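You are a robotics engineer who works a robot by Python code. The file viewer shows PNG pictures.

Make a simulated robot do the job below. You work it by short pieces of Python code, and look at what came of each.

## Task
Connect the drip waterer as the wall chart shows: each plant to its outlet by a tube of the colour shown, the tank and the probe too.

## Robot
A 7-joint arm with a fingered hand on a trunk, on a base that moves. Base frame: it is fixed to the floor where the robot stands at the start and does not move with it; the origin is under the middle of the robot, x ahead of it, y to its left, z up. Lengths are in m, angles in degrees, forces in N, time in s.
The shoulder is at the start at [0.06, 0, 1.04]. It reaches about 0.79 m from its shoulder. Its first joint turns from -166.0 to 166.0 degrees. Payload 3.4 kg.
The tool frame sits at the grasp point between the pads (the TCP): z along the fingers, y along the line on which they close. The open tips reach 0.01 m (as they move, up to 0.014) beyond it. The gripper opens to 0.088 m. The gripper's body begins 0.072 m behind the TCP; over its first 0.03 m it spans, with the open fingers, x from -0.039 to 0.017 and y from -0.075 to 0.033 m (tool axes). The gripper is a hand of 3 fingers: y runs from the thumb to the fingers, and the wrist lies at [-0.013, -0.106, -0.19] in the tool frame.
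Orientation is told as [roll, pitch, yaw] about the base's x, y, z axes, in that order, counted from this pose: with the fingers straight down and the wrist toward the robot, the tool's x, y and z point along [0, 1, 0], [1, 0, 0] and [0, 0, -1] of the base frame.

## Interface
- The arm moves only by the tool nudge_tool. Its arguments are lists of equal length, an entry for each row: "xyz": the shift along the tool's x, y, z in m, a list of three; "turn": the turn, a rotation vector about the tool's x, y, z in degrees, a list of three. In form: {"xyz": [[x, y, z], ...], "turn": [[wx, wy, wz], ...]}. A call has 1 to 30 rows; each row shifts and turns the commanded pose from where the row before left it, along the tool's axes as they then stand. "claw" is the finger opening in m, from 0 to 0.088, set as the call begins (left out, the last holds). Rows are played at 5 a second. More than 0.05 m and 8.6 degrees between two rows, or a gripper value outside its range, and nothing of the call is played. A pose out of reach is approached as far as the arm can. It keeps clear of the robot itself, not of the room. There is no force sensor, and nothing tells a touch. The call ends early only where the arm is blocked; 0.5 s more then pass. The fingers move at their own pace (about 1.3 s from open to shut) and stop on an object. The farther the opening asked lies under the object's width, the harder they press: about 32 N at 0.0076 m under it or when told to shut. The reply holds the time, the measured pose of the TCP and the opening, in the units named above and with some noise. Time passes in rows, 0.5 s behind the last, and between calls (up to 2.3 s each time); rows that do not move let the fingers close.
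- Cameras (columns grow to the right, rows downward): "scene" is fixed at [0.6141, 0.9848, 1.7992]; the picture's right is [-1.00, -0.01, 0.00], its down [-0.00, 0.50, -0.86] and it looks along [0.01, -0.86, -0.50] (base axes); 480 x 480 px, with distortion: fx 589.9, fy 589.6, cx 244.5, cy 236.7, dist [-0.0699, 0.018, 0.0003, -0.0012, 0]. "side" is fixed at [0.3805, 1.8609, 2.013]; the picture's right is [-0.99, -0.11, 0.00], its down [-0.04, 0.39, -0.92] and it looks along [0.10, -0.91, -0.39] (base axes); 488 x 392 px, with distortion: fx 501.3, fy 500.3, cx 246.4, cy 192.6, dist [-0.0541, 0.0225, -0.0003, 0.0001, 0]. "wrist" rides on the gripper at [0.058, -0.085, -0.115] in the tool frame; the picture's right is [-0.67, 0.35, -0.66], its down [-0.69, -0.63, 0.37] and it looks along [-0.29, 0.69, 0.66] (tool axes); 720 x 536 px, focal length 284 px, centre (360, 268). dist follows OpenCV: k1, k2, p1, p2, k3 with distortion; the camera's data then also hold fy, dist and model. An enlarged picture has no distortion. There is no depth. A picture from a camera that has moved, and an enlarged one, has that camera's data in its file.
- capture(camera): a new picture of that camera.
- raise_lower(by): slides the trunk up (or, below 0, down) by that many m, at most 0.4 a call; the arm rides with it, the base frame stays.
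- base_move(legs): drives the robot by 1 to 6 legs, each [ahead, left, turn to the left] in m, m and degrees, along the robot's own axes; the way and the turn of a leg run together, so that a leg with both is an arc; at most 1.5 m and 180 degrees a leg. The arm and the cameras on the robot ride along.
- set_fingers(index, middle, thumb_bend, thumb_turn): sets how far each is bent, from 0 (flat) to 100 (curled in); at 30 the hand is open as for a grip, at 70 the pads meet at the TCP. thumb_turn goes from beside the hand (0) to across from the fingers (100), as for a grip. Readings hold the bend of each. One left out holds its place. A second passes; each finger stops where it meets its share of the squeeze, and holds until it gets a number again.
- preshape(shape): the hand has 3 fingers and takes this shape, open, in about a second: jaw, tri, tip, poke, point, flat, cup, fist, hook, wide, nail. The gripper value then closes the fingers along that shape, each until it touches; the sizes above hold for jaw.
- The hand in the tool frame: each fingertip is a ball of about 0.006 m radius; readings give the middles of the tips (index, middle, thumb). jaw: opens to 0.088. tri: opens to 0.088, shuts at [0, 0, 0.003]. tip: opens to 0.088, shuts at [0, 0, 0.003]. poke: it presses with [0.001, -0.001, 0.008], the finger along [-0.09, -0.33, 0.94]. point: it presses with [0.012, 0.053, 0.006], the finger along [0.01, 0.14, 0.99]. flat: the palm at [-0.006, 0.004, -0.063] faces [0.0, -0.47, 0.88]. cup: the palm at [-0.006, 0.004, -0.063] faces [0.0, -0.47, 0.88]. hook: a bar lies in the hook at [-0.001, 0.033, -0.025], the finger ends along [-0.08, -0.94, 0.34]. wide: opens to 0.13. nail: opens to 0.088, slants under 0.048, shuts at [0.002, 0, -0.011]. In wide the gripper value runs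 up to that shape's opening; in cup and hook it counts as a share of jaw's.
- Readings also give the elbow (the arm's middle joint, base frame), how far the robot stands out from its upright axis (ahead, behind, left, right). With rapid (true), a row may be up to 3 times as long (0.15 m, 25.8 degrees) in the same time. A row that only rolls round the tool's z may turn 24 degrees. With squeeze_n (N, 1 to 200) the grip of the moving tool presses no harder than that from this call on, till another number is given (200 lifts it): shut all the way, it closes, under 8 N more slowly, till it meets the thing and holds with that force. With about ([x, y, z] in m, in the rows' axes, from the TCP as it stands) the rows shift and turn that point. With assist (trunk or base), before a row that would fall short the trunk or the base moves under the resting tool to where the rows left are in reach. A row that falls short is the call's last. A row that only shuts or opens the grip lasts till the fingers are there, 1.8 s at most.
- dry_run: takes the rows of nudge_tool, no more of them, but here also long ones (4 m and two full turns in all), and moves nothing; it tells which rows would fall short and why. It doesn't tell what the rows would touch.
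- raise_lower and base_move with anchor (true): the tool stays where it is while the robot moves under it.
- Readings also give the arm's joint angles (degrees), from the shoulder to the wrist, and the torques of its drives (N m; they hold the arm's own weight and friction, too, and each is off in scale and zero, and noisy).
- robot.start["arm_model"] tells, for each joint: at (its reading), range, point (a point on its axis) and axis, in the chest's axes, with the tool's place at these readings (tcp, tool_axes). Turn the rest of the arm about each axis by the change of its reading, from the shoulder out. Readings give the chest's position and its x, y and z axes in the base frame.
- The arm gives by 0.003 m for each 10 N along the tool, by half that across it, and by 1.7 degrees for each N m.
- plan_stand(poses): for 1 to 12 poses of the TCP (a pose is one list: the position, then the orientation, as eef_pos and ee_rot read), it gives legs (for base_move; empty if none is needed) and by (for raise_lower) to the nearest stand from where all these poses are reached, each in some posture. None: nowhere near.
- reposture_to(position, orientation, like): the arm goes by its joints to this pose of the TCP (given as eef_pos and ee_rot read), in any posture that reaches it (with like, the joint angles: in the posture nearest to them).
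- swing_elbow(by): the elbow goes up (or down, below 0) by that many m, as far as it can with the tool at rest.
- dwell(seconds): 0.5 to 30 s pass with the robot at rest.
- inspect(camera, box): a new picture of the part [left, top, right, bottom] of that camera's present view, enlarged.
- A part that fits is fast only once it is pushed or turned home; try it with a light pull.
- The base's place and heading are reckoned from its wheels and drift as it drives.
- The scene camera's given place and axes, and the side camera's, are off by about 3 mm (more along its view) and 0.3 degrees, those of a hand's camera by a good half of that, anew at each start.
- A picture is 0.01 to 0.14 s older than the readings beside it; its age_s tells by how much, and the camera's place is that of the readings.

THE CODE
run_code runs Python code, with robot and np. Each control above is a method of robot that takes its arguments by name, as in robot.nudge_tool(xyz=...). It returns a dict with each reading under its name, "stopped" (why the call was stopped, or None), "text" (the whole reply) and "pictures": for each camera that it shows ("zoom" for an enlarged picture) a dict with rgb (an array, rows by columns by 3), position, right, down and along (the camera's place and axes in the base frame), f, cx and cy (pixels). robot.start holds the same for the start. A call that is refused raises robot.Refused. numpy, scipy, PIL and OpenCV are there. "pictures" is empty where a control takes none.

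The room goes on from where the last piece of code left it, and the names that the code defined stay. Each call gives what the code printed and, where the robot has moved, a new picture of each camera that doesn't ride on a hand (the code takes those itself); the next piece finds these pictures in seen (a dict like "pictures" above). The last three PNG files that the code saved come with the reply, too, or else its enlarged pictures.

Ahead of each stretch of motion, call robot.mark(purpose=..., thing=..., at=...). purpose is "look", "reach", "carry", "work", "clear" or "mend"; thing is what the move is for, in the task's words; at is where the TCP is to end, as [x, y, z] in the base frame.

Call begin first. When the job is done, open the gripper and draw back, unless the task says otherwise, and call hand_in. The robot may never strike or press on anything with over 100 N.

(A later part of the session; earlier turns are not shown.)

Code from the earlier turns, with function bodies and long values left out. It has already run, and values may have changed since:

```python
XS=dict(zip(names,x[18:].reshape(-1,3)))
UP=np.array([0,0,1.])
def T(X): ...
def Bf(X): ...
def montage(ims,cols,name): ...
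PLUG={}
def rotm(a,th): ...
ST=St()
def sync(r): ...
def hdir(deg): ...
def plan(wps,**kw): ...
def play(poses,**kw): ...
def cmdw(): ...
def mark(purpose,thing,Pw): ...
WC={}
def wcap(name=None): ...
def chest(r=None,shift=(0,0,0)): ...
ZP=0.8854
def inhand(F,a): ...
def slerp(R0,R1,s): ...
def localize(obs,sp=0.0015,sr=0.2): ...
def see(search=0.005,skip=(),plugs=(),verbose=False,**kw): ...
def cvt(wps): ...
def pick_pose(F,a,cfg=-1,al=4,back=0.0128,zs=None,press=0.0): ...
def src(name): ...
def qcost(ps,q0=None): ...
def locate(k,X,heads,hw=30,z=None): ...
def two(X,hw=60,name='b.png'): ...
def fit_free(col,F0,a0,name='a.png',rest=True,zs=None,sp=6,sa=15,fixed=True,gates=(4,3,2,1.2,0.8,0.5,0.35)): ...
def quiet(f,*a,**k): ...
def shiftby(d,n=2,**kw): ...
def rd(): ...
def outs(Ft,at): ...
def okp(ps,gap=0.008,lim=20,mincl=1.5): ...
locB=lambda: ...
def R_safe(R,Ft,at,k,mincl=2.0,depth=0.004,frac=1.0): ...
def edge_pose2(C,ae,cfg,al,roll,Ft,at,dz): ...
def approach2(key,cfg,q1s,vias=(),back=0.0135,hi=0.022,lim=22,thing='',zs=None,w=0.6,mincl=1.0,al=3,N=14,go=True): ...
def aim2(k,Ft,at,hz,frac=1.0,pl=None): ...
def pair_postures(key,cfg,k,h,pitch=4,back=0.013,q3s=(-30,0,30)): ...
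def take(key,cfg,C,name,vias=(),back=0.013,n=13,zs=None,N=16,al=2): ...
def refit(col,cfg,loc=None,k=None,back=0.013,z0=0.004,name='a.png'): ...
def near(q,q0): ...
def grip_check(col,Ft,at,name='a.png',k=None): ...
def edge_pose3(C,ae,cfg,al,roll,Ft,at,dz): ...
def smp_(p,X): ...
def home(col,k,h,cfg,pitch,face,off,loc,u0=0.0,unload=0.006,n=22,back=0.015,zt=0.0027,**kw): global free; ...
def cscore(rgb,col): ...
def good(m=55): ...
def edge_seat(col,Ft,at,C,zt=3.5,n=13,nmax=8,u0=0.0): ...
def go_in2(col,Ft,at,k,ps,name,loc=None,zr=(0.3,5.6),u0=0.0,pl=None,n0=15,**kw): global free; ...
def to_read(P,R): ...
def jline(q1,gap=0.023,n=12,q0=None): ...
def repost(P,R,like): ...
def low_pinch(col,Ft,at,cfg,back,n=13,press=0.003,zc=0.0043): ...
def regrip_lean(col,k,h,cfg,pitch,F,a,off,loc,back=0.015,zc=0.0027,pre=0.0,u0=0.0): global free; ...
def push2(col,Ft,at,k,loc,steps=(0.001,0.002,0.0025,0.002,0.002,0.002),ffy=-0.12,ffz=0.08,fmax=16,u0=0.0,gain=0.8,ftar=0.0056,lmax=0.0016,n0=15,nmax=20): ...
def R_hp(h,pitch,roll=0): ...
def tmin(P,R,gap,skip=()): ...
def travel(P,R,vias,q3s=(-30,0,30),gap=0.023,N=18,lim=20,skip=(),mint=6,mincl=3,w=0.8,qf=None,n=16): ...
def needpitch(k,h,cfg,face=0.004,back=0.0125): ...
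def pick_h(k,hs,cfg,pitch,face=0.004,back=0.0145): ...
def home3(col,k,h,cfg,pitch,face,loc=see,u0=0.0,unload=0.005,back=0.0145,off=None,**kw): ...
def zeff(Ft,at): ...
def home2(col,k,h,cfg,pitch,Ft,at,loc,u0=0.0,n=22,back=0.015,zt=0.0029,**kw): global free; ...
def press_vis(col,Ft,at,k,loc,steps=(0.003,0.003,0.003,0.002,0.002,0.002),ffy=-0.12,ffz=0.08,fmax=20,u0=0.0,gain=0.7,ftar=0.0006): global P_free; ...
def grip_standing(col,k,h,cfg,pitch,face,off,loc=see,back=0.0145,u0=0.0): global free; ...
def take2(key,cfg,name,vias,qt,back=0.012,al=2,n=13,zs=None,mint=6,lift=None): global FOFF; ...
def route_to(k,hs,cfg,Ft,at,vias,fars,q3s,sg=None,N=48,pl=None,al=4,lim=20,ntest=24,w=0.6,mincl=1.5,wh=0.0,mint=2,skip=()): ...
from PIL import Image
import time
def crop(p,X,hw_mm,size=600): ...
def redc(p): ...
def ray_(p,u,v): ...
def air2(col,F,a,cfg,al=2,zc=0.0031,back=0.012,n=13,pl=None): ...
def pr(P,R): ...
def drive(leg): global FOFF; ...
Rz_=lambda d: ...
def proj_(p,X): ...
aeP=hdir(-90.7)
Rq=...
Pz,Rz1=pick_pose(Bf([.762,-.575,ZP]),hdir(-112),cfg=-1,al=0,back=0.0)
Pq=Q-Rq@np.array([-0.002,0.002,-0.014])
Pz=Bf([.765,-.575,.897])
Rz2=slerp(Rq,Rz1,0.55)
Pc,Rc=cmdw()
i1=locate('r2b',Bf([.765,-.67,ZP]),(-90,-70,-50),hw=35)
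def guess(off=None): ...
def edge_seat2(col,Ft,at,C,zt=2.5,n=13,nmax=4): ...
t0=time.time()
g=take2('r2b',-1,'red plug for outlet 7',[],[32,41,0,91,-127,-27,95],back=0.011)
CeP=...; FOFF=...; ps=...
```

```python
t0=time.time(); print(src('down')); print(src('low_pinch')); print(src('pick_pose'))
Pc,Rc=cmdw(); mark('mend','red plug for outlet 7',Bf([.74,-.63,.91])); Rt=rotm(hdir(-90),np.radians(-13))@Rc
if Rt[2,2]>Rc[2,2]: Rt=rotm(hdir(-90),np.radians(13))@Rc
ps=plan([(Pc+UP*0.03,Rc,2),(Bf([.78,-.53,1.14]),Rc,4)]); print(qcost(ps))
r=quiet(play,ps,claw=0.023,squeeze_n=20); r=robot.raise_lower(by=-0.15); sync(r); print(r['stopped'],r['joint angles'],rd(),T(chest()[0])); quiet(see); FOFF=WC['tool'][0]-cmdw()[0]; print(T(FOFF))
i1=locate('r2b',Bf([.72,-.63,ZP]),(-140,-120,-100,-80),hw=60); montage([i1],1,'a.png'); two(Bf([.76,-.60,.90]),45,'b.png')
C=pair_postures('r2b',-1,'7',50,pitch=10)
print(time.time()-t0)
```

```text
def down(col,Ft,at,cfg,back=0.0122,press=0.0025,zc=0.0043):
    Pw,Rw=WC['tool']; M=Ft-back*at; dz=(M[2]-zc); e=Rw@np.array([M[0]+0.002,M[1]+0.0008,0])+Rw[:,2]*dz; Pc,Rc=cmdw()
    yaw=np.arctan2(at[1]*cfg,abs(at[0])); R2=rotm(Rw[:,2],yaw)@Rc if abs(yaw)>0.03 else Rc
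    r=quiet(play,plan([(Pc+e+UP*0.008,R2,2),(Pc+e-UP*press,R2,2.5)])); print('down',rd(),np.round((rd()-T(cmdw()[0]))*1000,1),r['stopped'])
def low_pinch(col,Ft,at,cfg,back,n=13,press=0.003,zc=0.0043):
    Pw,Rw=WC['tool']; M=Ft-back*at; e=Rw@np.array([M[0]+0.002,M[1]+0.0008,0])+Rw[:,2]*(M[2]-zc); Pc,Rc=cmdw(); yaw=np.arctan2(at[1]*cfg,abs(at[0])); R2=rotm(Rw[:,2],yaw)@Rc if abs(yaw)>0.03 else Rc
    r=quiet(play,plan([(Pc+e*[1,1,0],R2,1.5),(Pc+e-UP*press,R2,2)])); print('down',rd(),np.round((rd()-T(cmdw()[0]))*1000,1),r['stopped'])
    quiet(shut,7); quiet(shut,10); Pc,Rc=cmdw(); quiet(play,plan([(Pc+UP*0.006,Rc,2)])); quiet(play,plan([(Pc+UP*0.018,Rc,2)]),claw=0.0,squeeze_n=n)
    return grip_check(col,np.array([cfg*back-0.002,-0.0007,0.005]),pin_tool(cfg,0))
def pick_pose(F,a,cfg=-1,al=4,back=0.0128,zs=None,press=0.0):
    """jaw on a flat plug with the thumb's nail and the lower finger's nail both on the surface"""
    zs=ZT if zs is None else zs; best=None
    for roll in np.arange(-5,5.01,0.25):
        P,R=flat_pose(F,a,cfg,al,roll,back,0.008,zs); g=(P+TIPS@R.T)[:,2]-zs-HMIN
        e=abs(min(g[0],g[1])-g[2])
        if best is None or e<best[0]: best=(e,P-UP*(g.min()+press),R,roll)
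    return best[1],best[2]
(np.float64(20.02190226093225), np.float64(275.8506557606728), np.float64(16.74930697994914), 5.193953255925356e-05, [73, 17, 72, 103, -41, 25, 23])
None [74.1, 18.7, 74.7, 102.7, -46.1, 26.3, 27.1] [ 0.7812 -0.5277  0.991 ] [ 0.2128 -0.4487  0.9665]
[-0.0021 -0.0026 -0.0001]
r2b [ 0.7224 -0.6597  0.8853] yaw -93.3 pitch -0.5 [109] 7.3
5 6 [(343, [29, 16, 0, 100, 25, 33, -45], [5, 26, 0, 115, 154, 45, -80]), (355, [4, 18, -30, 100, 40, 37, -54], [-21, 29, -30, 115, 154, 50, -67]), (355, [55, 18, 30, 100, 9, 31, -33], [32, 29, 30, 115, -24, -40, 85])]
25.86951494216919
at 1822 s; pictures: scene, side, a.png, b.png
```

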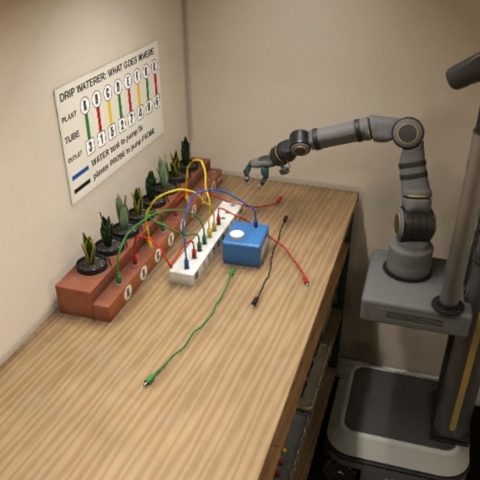

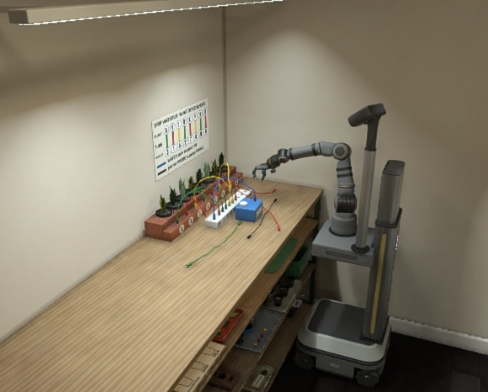

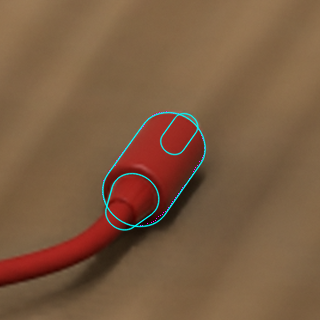

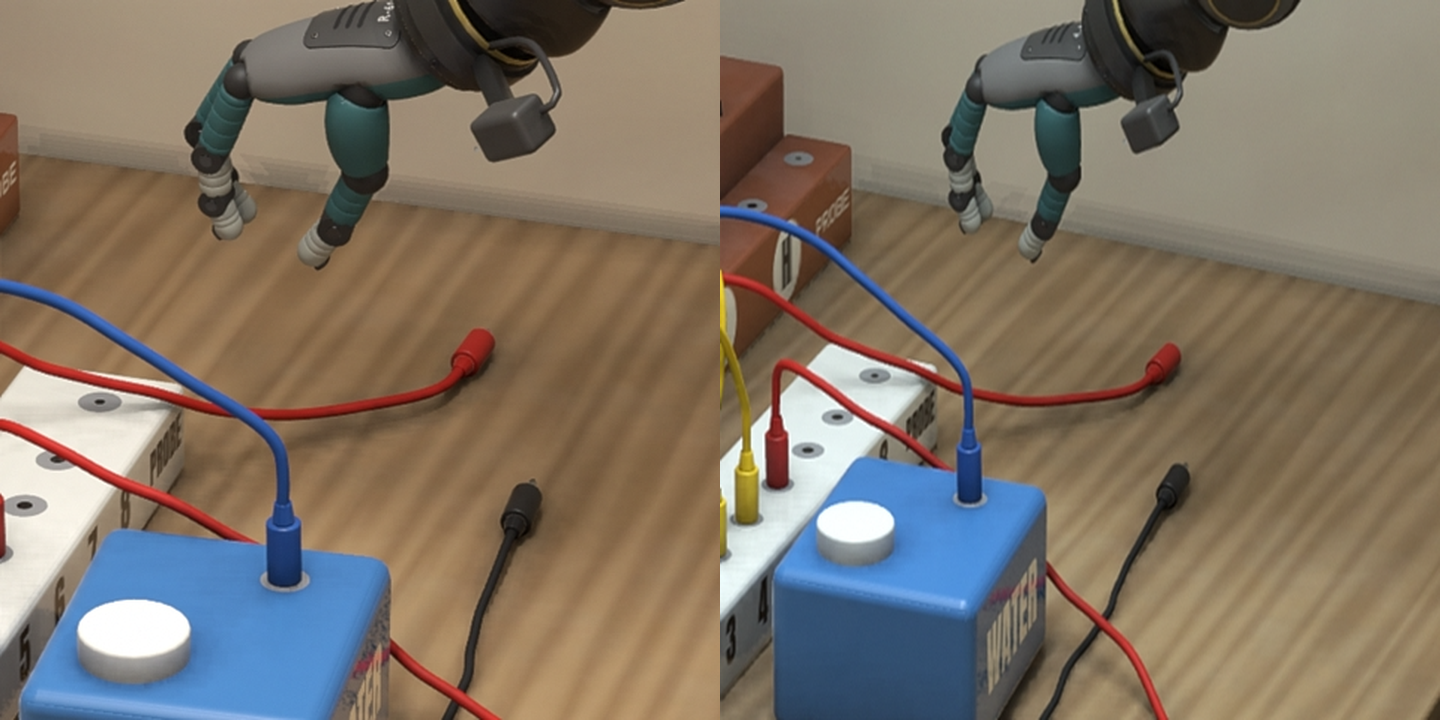

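```python
t0=time.time(); mark('reach','red plug for outlet 7',PLUG['r2b'][0]); r=robot.swing_elbow(by=0.15); ST.last=r; print(r['joint angles'],rd()); quiet(see); FOFF=WC['tool'][0]-cmdw()[0]
g=take2('r2b',-1,'red plug for outlet 7',[],[29,16,0,100,25,33,-45],back=0.011,n=11); print(time.time()-t0)
def to_pump_edge(col,Ft,at,name,t_=-.490,vias=None,al=6):
    global FOFF,CeP
    Pw,Rw=WC['tool']; CeP=Bf([.8138+(t_+.48)*0.013+.0046,t_,.9197+.0065]); Pe,Re=edge_pose3(CeP,aeP,-1,al,13,Ft,at,0.006)
    ps=travel(Pe,Re,vias+[(0.88,Pe+Bf([0,-.005,.012]))],q3s=(-20,0,20),gap=0.008,N=12,mincl=1,mint=2,n=14,qf=lambda q:abs(q[4])<95)
    if not ps: return Ft,at,None
    mark('carry',name,Pe); r=quiet(play,ps); quiet(see); FOFF=WC['tool'][0]-cmdw()[0]; print([o[0] for o in WC['obs']],T(FOFF),r['joint angles']); return edge_seat2(col,Ft,at,CeP)
if g and g[2]<5.8:
    Ft,at,z=g; Ft,at,z=to_pump_edge('r',Ft,at,'red plug for outlet 7',vias=[(0.25,WC['tool'][0]+Bf([.015,.025,.03])),(0.6,Bf([.79,-.56,.96]))])
print(time.time()-t0)
```

```text
[68.0, 14.0, 65.4, 102.7, -34.8, 23.4, 19.2] [ 0.781  -0.5277  0.9906]
[[47, 17, 20, 100, 15, 32, -37], [30, 16, 0, 100, 26, 33, -45], [12, 17, -20, 100, 35, 35, -51]]
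qcost (np.float64(2.76843044920437), np.float64(97.65665439558171), np.float64(23.4), 9.381202981040218e-05, [82, 31, 67, 100, -29, 34, -6])
sim (14, [('mtip-table', 24.8), ('mid-table', 30.2), ('itip-pump', 68.2), ('wrist-rwall', 69.4), ('mtip-pump', 73.6)], [82, 31, 67, 100, -29, 34, -6], 0.0001)
tubes {'g3': ('cam', 273.8), 'y1': ('index', 203.2), 'g1': ('cam', 310.4), 'b1': ('cam', 153.8), 'y2': ('index', 177.8), 'r3': ('index', 166.1)}
None [81.0, 30.3, 65.2, 99.4, -27.1, 33.4, -7.2]
[ 0.7226 -0.6588  0.8855] head -92.8 slope 2.6 [121, 117] 17.0 [0.06 0.16 0.14 0.55 0.5 ]
[-9.9  0.4 26.5] [-0.996  0.009  0.083] [-2.1 -3.6 -1.6]
down [ 0.7266 -0.6437  0.891 ] [ 0.4 -1.6  2. ] None
  t 1831.9 z 6.44 al 4.8 ay -0.06 face x -14.2 out [2.  2.8 3.4] n [54, 45] gap 0.004
43.6477575302124
43.6477837562561
at 1832 s; pictures: scene, side, c.png, a.png
```

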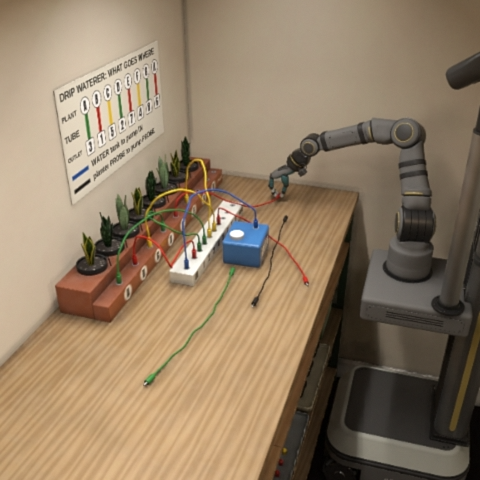

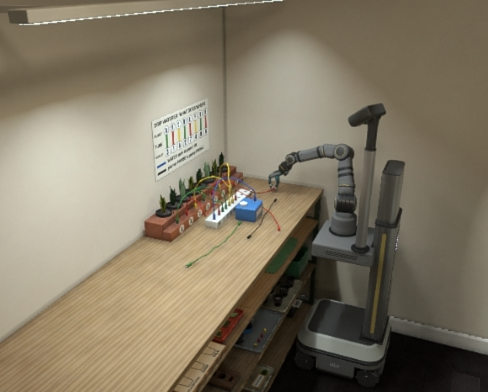

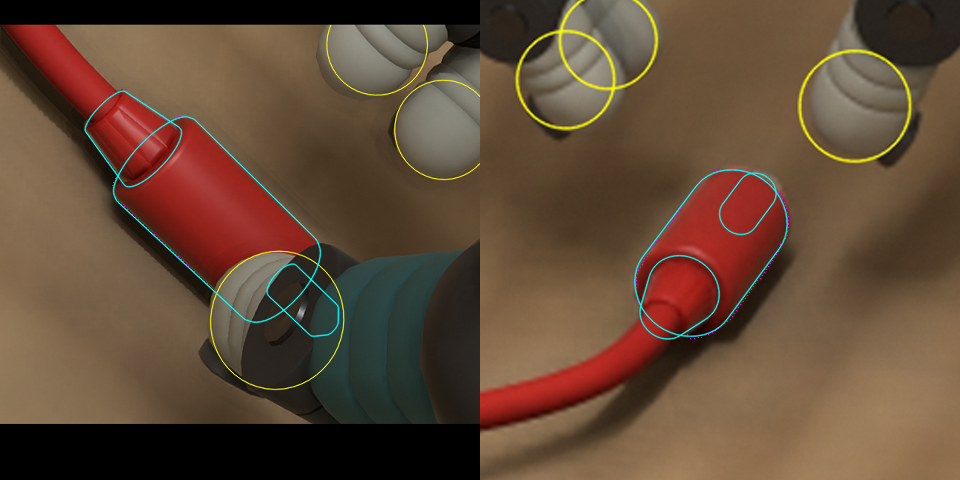

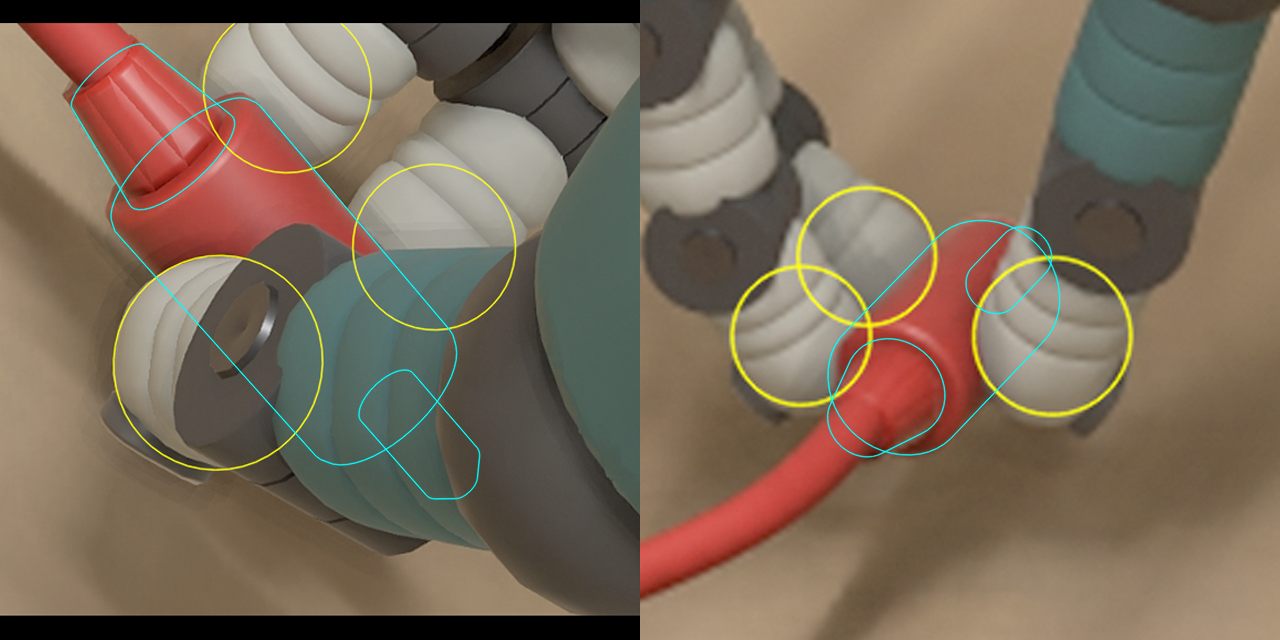

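```python
t0=time.time(); print(ST.last['fingertips']); Pc,Rc=cmdw(); mark('mend','red plug for outlet 7',Pc-UP*0.015)
r=quiet(play,plan([(Pc-UP*0.014,Rc,2)])); F,a=PLUG['r2b']; Pk,Rk=pick_pose(F,a,cfg=-1,al=-4,back=0.012)
r=quiet(play,plan([(Pc-UP*0.014,Rc,2),(Pk-FOFF+UP*0.012,Rk,3)]),claw=0.022,squeeze_n=20); quiet(guess)
F,a=fit_free('r',F,a,name='c.png'); PLUG['r2b']=(F,a); Ft,at=inhand(F,a); print(np.round(Ft*1000,1),np.round(at,3))
if WC['ne'][0]>50:
    Ft,at,z,al_=low_pinch('r',Ft,at,-1,0.012,n=11,press=0.0035); print(ST.last['fingertips'])
    if good() and z<5.8 and ST.last['finger_gap']>0.0065: Ft,at,z=to_pump_edge('r',Ft,at,'red plug for outlet 7',vias=[(0.25,WC['tool'][0]+Bf([.015,.025,.03])),(0.6,Bf([.79,-.56,.96]))])
print(time.time()-t0)
```

```text
[[0.006, 0.0112, 0.0038], [-0.0109, 0.0105, 0.0045], [0.0016, -0.0102, 0.0028]]
[ 0.7215 -0.6589  0.8852] head -94.7 slope 6.4 [99, 57] 10.0 [0.09 0.14 0.17 0.59 0.52]
[-15.1  -1.1  16.1] [-0.998 -0.034  0.044]
down [ 0.725  -0.6427  0.8904] [-0.4 -0.9  1.4] None
  t 1840.9 z 4.21 al -0.0 ay 0.03 face x -15.0 out [-0.7  1.1  2.1] n [59, 49] gap 0.0078
[[0.0054, 0.0092, 0.0049], [-0.0097, 0.0101, 0.0031], [-0.0007, -0.011, 0.0021]]
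[[21, 17, 20, 100, -32, 15, 23], [4, 16, 0, 100, -12, 13, 6], [-13, 17, -20, 100, 11, 13, -13]]
qcost (np.float64(5.676950304082823), np.float64(187.26497276235312), np.float64(19.286544008021984), 3.3467394525989816e-05, [40, 22, 43, 100, -55, 20, 40])
sim (13, [('ttip-pump', 5.1), ('itip-pump', 10.0), ('mtip-pump', 11.1), ('thumb-pump', 13.2), ('mtip-table', 23.9)], [40, 22, 43, 100, -55, 20, 40], 0.0)
tubes {'g3': ('cam', 202.4), 'y1': ('index', 135.5), 'g1': ('cam', 238.1), 'b1': ('cam', 83.5), 'y2': ('mid', 126.5), 'r3': ('index', 97.2)}
['7', '8'] [-0.0027 -0.0031 -0.0015] [39.7, 21.8, 43.2, 100.0, -55.5, 19.3, 39.9]
  t 1844.3 z 4.17 al 12.8 ay 0.24 face x -13.2 out [-2.1  2.7  0.4] n [56, 34] gap 0.0078
  to edge [-1.3 -0.1 -4.8] [56, 34]
  t 1850.9 z 2.93 al 4.7 ay 0.08 face x -14.4 out [-0.8  0.4 -0.5] n [67, 36] gap 0.0082
  pressed 0.0034 [ 0.8169 -0.4829  0.928 ]
  t 1854.7 z 1.54 al 3.4 ay 0.07 face x -15.1 out [-1.6 -1.8 -1.8] n [51, 26] gap 0.0075
  mean out -1.72
98.07435369491577
at 1857 s; pictures: scene, side, c.png, b.png, a.png
```

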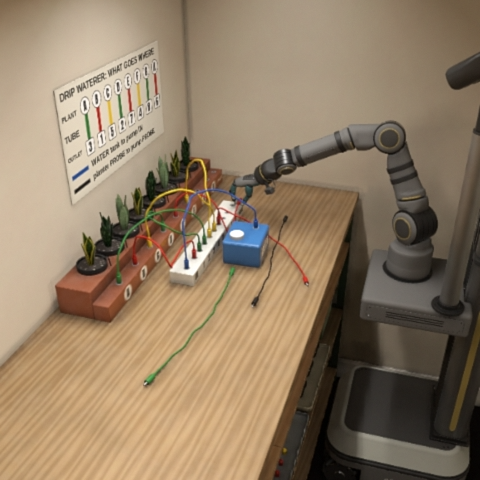

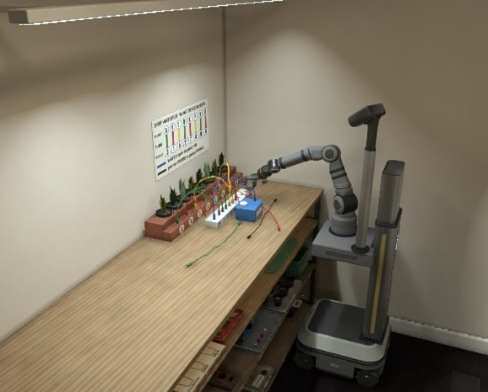

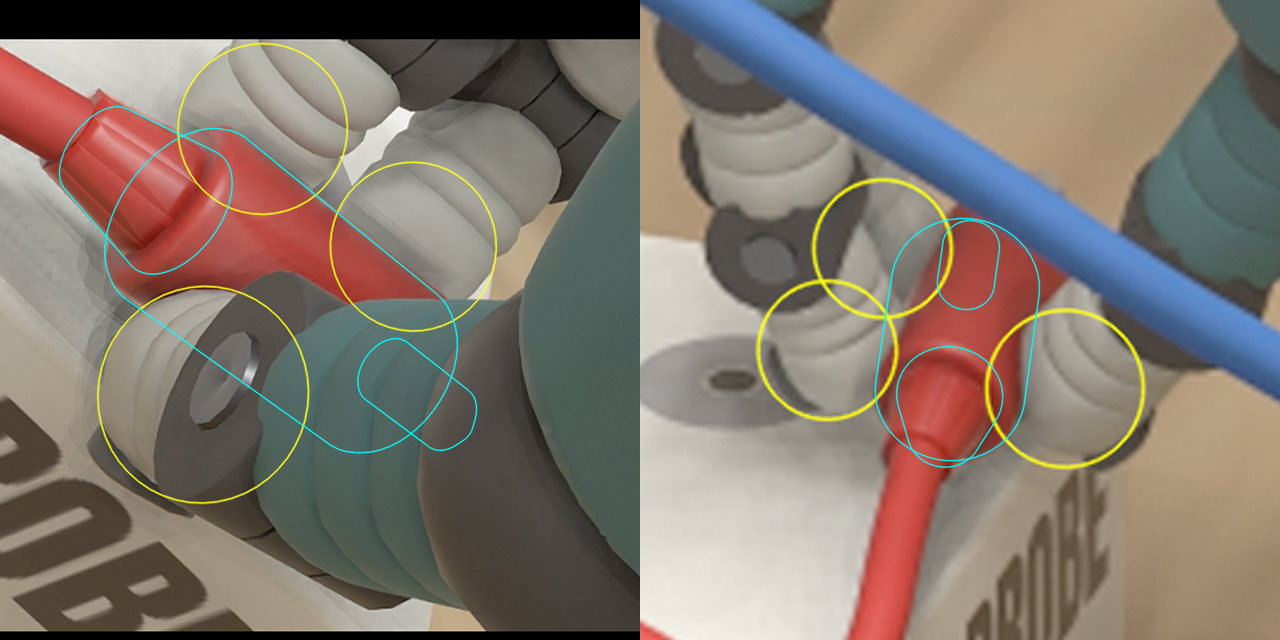

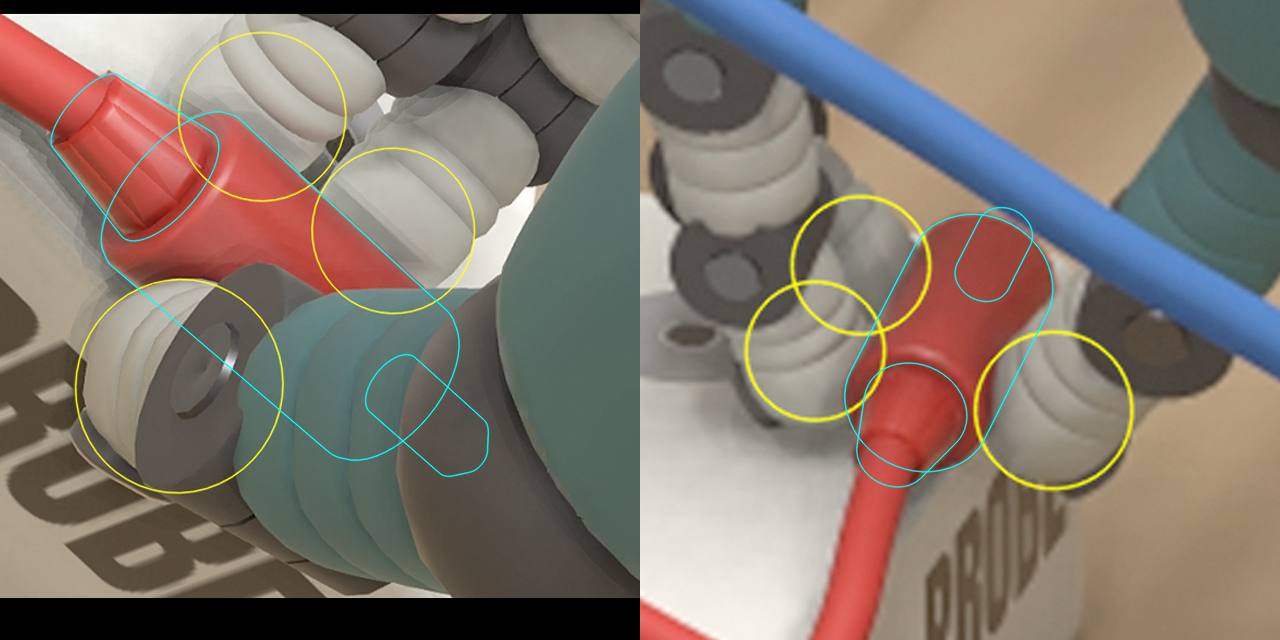

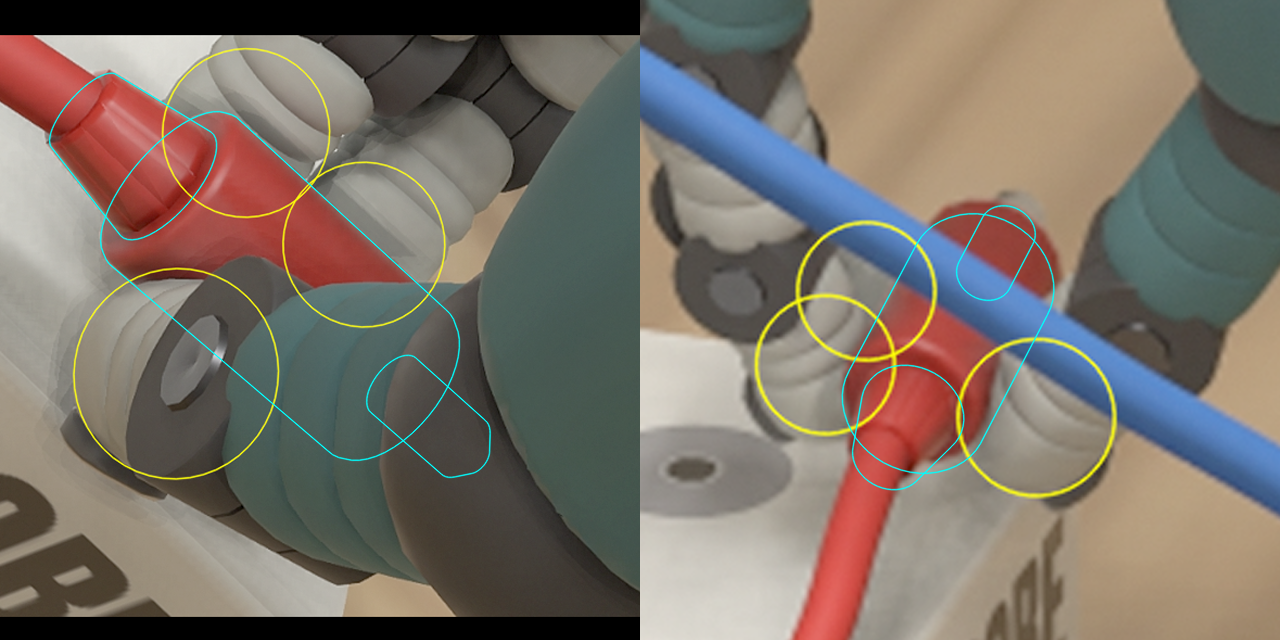

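```python
t0=time.time(); two(Bf([.86,-.40,.96]),50,'b.png'); Image.fromarray(WC['w']['rgb']).save('c.png'); print(ST.last['fingertips'],ST.last['finger_gap'])
far=XS['E']+UP*0.05; Pw,Rw=WC['tool']
ps=route_to('7',(50,46),-1,Ft,at,[(0.2,Pw+Bf([-.005,-.012,.03])),(0.55,Bf([.805,-.475,.985])),(0.85,Bf([.834,-.416,.972]))],[far,far],(0,30),al=8,w=0.8,mint=0,sg=-1,N=24)
print(time.time()-t0)
```

```text
[[0.0044, 0.0081, 0.0028], [-0.0089, 0.0089, 0.0038], [0.0006, -0.0104, 0.0032]] 0.0075
[(50, [32, 29, 30, 114, -25, -40, 93]), (46, [30, 30, 30, 116, -16, -46, 86]), (50, [5, 26, 0, 114, -27, -44, 107]), (46, [3, 27, 0, 116, -17, -49, 101])]
h 50 cost 1.29 rot 109 6.9 s end clear [('palm-pump', -0.6), ('mid-pump', -0.6), ('mtip-pump', 3.1)] tilt [-3.4 -1.3]
plug [(-89, -6), (-89, -8), (-89, -9), (-92, -5), (-100, 7), (-106, 20), (-110, 36), (-115, 53), (-124, 70), (-133, 81), (-135, 87), (-159, 86)]
out [0.3  0.3  0.29 0.31 0.37 0.46 0.56 0.65 0.72 0.73 0.73 0.71]
qcost (np.float64(6.195084453197353), np.float64(232.75860609391975), np.float64(0.40843343344044036), 9.970718739831973e-05, [36, 31, 36, 114, -23, -38, 89])
sim (24, [('palm-pump', 8.8), ('mid-pump', 11.1), ('ttip-pump', 15.0), ('mtip-pump', 15.0), ('ttip-plug6', 16.2)], [36, 31, 36, 114, -23, -38, 89], 0.0001)
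tubes {'g3': ('ttip', 136.0), 'y1': ('ttip', 58.9), 'g1': ('ttip', 179.5), 'b1': ('cam', 88.1), 'y2': ('ttip', 86.9), 'r3': ('ttip', 19.3)}
16.441346645355225
at 1858 s; pictures: b.png, c.png
```

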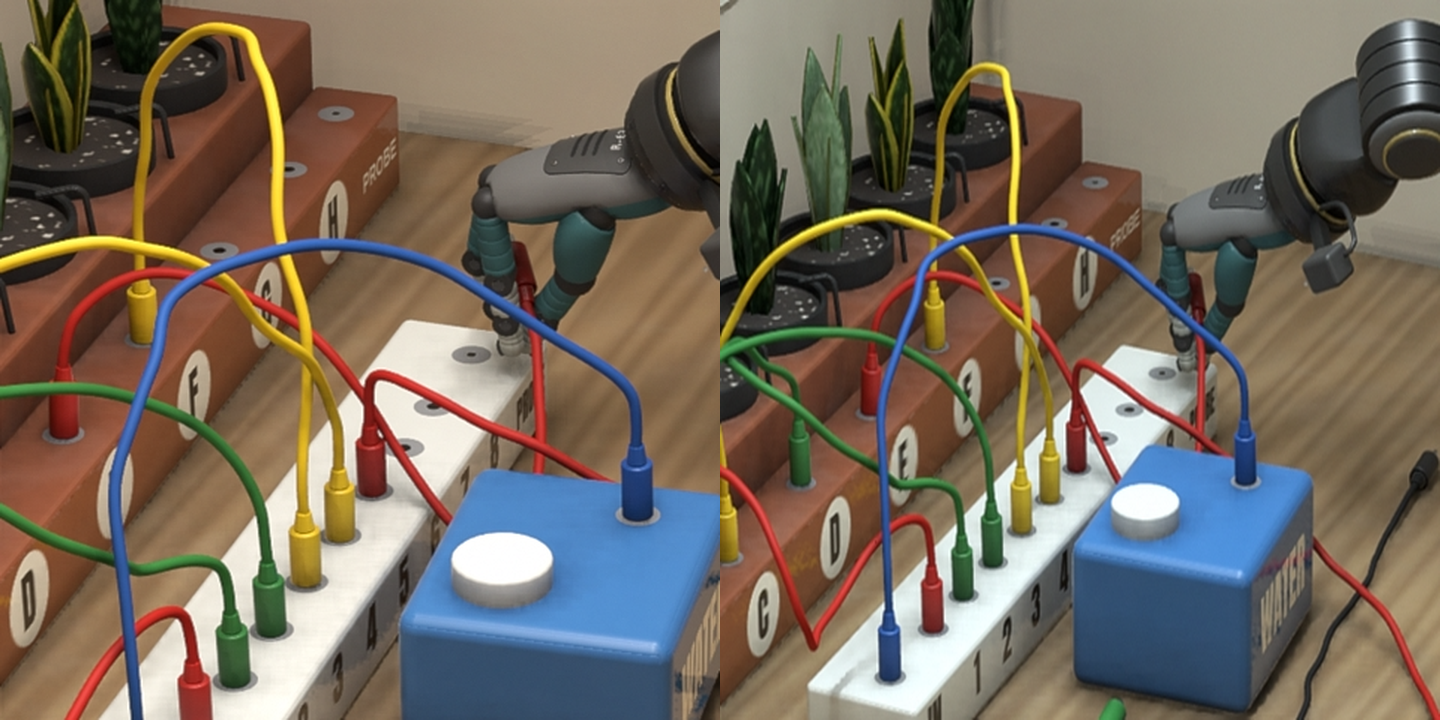

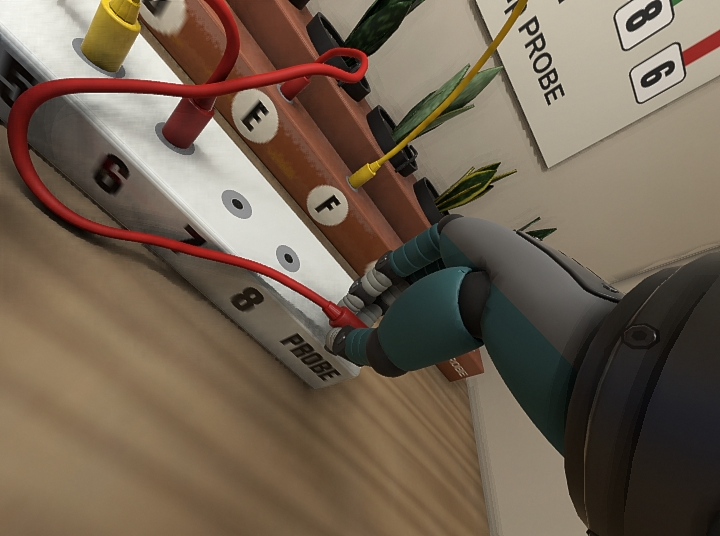

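```python
t0=time.time(); quiet(guess); Pw,Rw=WC['tool']; Pk,Rk=pick_pose(Bf([.772,-.645,ZP]),hdir(-106),cfg=-1,al=-2,back=0.012); Pl=Pk+UP*0.005
ps=plan(cvt([(Pw+Bf([-.01,-.03,.006]),slerp(Rw,Rk,0.25),2),(Bf([.785,-.59,.925]),slerp(Rw,Rk,0.75),3),(Pl,Rk,3)]))
def lay_and_fit(key,heads,hw=30):
    global FOFF
    Pc,Rc=cmdw(); r=quiet(play,plan([(Pc,Rc,4)]),claw=0.04,squeeze_n=8); r=quiet(play,plan([(Pc+UP*0.02,Rc,2)]),claw=0.03); quiet(guess); Pw,Rw=WC['tool']
    i1=locate(key,np.r_[Pw[:2],ZP],heads,hw=hw); F,a=fit_free(key[0],*PLUG[key],name='c.png'); PLUG[key]=(F,a); return F,a
if okp(ps,0.002):
    mark('mend','red plug for outlet 7',Pl); r=quiet(play,ps,claw=0.0,squeeze_n=8); F,a=lay_and_fit('r2b',(-125,-105,-85)); two(Bf([.78,-.60,.90]),40,'b.png')
print(time.time()-t0)
```

```text
qcost (np.float64(4.17810791994998), np.float64(103.49436775851176), np.float64(19.8), 5.0190381606137496e-05, [61, 33, 51, 91, -36, 33, 18])
sim (10, [('mtip-table', 7.6), ('ttip-pump', 12.1), ('mid-table', 12.2), ('itip-pump', 15.7), ('mtip-pump', 16.6)], [61, 33, 51, 91, -36, 33, 18], 0.0001)
tubes {'g3': ('cam', 209.3), 'y1': ('index', 143.5), 'g1': ('cam', 245.5), 'b1': ('cam', 92.3), 'y2': ('mid', 132.7), 'r3': ('index', 105.0)}
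r2b [ 0.7744 -0.6622  0.8851] yaw -81.7 pitch -1.2 [105] 16.3
[ 0.7743 -0.6618  0.8852] head -81.4 slope 2.2 [40, 94] 6.8 [0.05 0.22 0.16 0.55 0.44]
35.842915773391724
at 1864 s; pictures: scene, side, c.png, b.png
```

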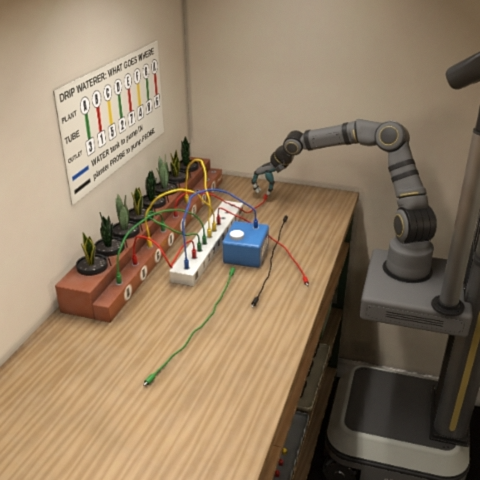

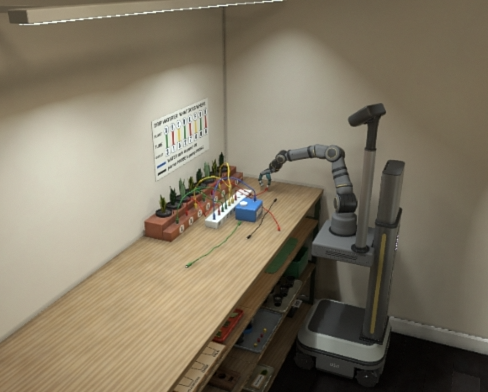

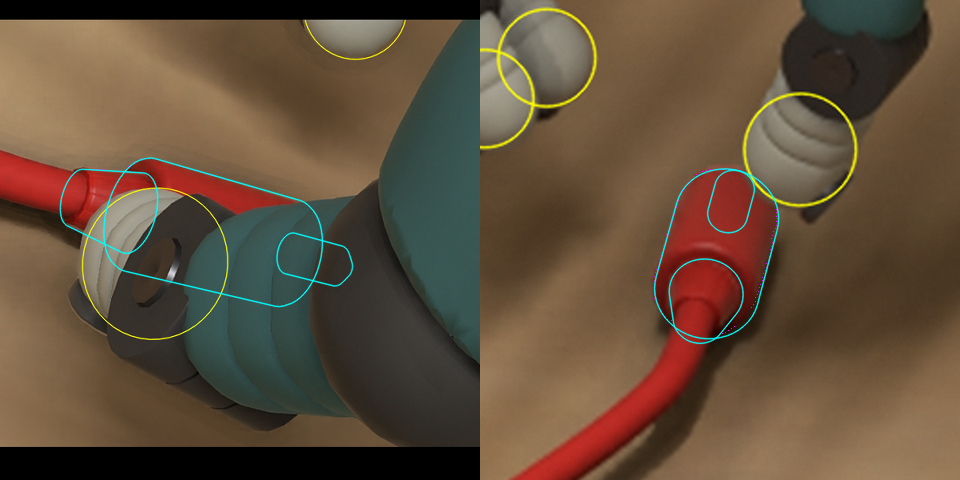

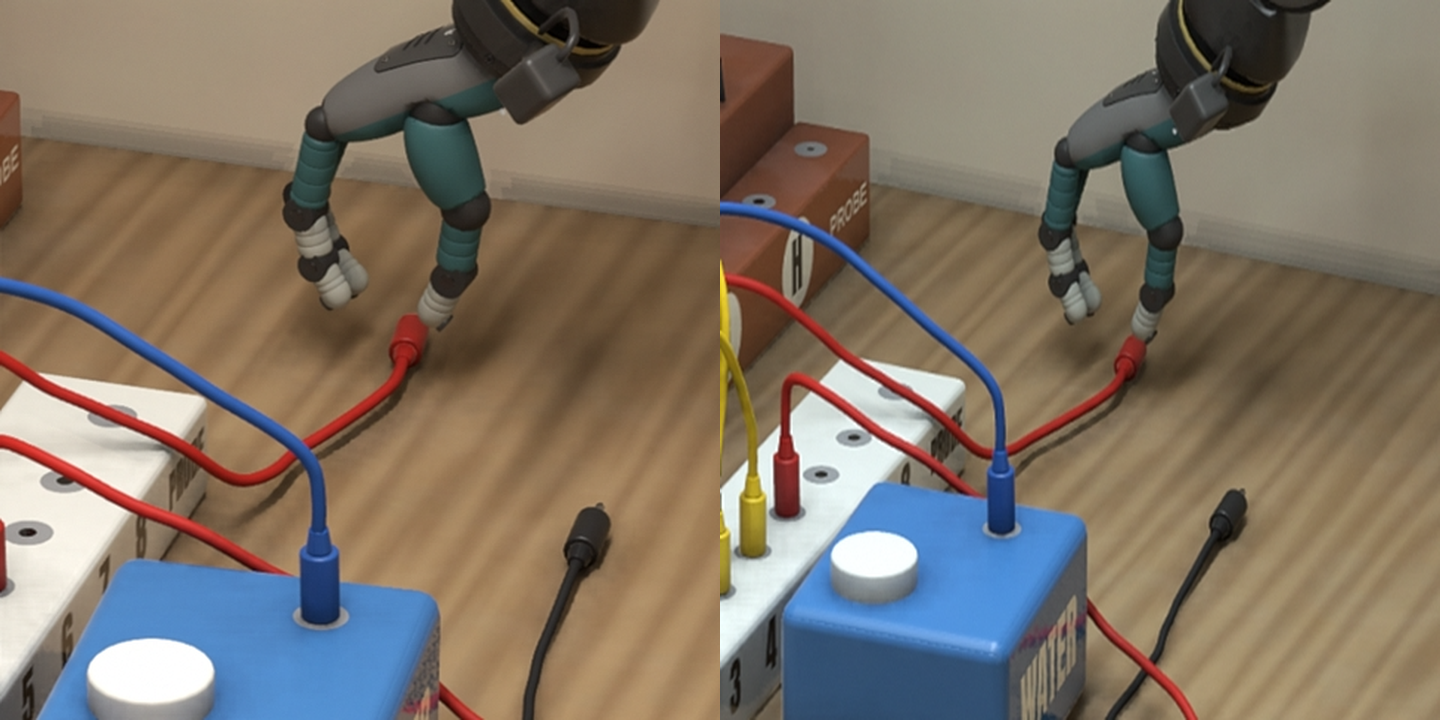

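```python
t0=time.time()
def repinch(key,cfg,al=-3,back=0.012,n=12,press=0.0035,zs=None):
    F,a=PLUG[key]; Pk,Rk=pick_pose(F,a,cfg=cfg,al=al,back=back,zs=zs); r=quiet(play,plan([(Pk-FOFF+UP*0.014,Rk,3)]),claw=0.022,squeeze_n=20); quiet(guess)
    F,a=fit_free(key[0],F,a,name='c.png',zs=zs); PLUG[key]=(F,a); Ft,at=inhand(F,a); print(np.round(Ft*1000,1),np.round(at,3))
    if WC['ne'][0]<50: return None
    Ft,at,z,al_=low_pinch(key[0],Ft,at,cfg,back,n=n,press=press); print(ST.last['fingertips'],'mean out',round(outs(Ft,at),2)); return (Ft,at,z) if good() else None
mark('mend','red plug for outlet 7',PLUG['r2b'][0]); g=repinch('r2b',-1)
if g and g[2]<4.9 and outs(g[0],g[1])<2.1 and ST.last['finger_gap']>0.0065:
    Ft,at,z=g; Pw,Rw=WC['tool']
    ps=route_to('7',(46,42),-1,Ft,at,[(0.15,Pw+Bf([.005,.015,.04])),(0.45,Bf([.80,-.56,1.0])),(0.7,Bf([.815,-.47,1.0])),(0.88,Bf([.836,-.414,.972]))],[far,far],(15,40),al=9,w=0.8,mint=0,sg=-1,N=24)
    if ps: Ft,at,face=go_in2('r',Ft,at,'7',ps,'red plug into outlet 7',n0=14,nmax=16,ftar=0.005); two(XS['7']+UP*0.015,14,'b.png')
print(time.time()-t0)
```

```text
[ 0.774  -0.661   0.8854] head -81.7 slope 2.0 [107, 101] 11.4 [0.05 0.2  0.11 0.4  0.43]
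[-14.1  -0.1  18.1] [-1.    -0.004 -0.02 ]
down [ 0.7766 -0.6457  0.8901] [ 1.1 -1.4  1.9] None
  t 1871.4 z 4.26 al 0.7 ay 0.04 face x -14.9 out [0.3 0.6 1.4] n [56, 44] gap 0.006
[[0.0059, 0.0081, 0.0039], [-0.0104, 0.0091, 0.0038], [-0.0008, -0.0113, 0.0029]] mean out 0.89
27.619945526123047
at 1871 s; pictures: scene, side, c.png, a.png
```

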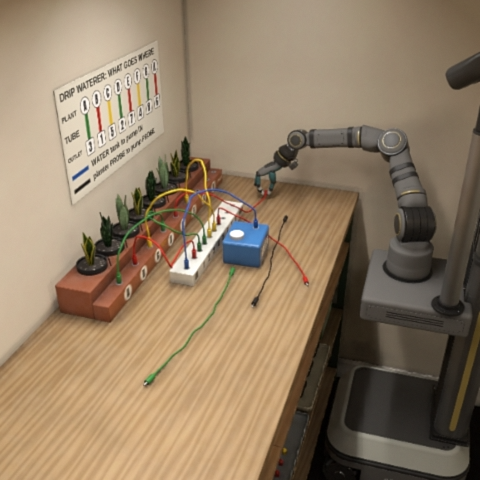

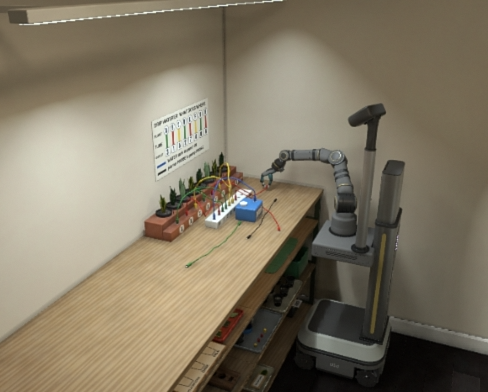

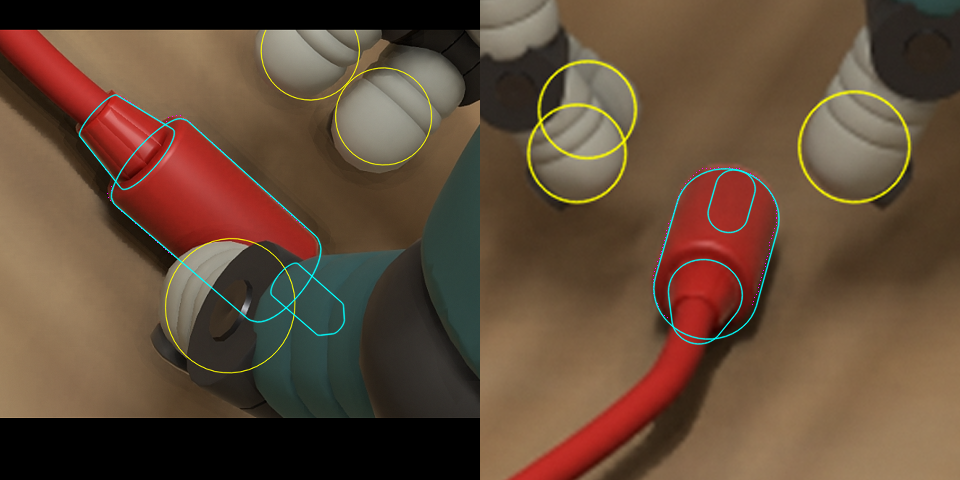

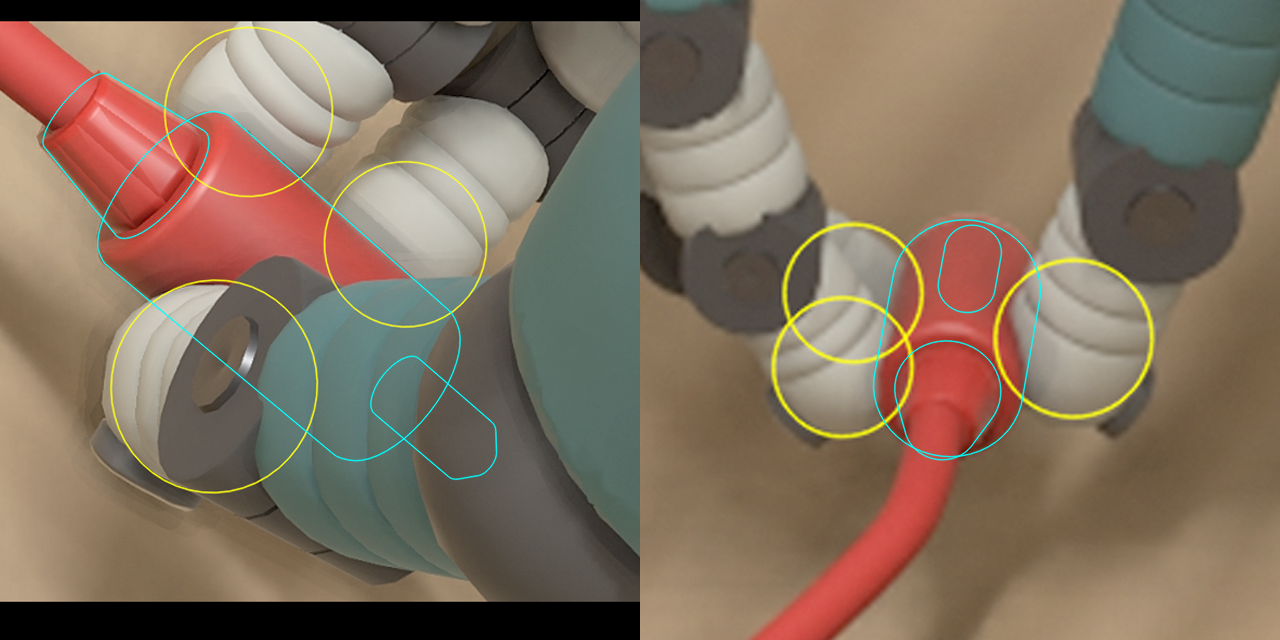

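```python
t0=time.time(); Ft,at,z=g; Pw,Rw=WC['tool']
ps=route_to('7',(42,38),-1,Ft,at,[(0.15,Pw+Bf([.005,.015,.04])),(0.45,Bf([.80,-.56,1.0])),(0.7,Bf([.815,-.47,1.0])),(0.88,Bf([.836,-.414,.972]))],[far,far],(15,40),al=6,w=0.8,mint=0,sg=-1,N=24)
if ps: Ft,at,face=go_in2('r',Ft,at,'7',ps,'red plug into outlet 7',n0=14,nmax=16,ftar=0.005); two(XS['7']+UP*0.015,14,'b.png')
print(time.time()-t0)
```

```text
[(42, [37, 35, 40, 118, -8, -51, 75]), (38, [35, 34, 40, 118, 0, -54, 70]), (42, [15, 29, 15, 118, -8, -53, 89]), (38, [12, 28, 15, 118, 0, -54, 84])]
h 42 cost 1.36 rot 134 10.6 s end clear [('mid-pump', -4.0), ('mtip-pump', 3.6), ('palm-pump', 5.8)] tilt [-0. -0.]
plug [(-79, -3), (-88, -3), (-98, 1), (-107, 6), (-113, 13), (-116, 23), (-117, 38), (-117, 54), (-121, 73), (170, 87), (49, 88), (-124, 90)]
out [0.21 0.2  0.23 0.28 0.35 0.44 0.55 0.67 0.76 0.8  0.8  0.79]
qcost (np.float64(16.22909260766442), np.float64(459.72141700302143), np.float64(2.5088687523985493), 9.795972187842864e-05, [25, 31, 27, 117, -8, -53, 82])
sim (24, [('mid-pump', 5.7), ('palm-pump', 7.2), ('mtip-pump', 14.4), ('wrist-table', 17.2), ('ttip-plug6', 18.0)], [25, 31, 27, 117, -8, -53, 82], 0.0001)
tubes {'g3': ('ttip', 137.4), 'y1': ('ttip', 60.3), 'g1': ('ttip', 180.8), 'b1': ('cam', 90.1), 'y2': ('ttip', 86.7), 'r3': ('ttip', 20.7)}
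  tip [-2.54  4.37  4.93] tilt [-2.3  3.1] Mt [-1.7 -1.7  4.2] al 0.7 [60, 104] 14.7 t-c [-4.2 -0.7 -2. ] gap 0.0048
  tip [-2.53  4.36  4.94] tilt [-2.3  3. ] Mt [-1.7 -1.7  4.2] al 0.7 [59, 104] 14.5 t-c [-4.1 -0.7 -2. ] gap 0.0048
  tip [-0.91 -0.6   2.73] tilt [-2.5 -1.6] Mt [-2.4 -1.3  4.5] al -2.0 [50, 99] 16.4 t-c [-4.7 -0.6 -1.2] gap 0.0057
  mouth [ 0.8453 -0.4056  0.9406] [-0.7 -0.2  4.1]
   face 7.9 tilt [-2.6  0.3] Mt [-1.6 -0.9  4.6] al -0.9 [48, 86] 17.4
push 1.0 n 14 dz 0.3 [ 0.8451 -0.4064  0.9409] force [-0.5 -0.2  5.5] tip x [ 4.2 -8.8  1.2] pitch [1, 2] None
   face 7.7 tilt [-1.8 -2.3] Mt [-1.3 -1.   3.5] al -2.0 [42, 83] 14.7
push 3.0 n 15.0 dz -1.2 [ 0.8444 -0.406   0.9397] force [-0.2  0.2  8.2] tip x [ 3.7 -8.8 -1. ] pitch [1, 1] None
   face 6.2 tilt [-1.4 -0.7] Mt [-1.3 -1.   4.1] al -0.4 [48, 81] 15.5
push 5.5 n 16.0 dz -0.6 [ 0.8438 -0.4062  0.9391] force [ 0.   0.3 10.7] tip x [ 5.3 -9.  -1. ] pitch [1, 1] None
   face 5.4 tilt [-0.6  0.6] Mt [-2.3 -0.8  5.5] al 1.3 [52, 77] 13.4
116.11746978759766
at 1882 s; pictures: scene, side, a.png, b.png
```

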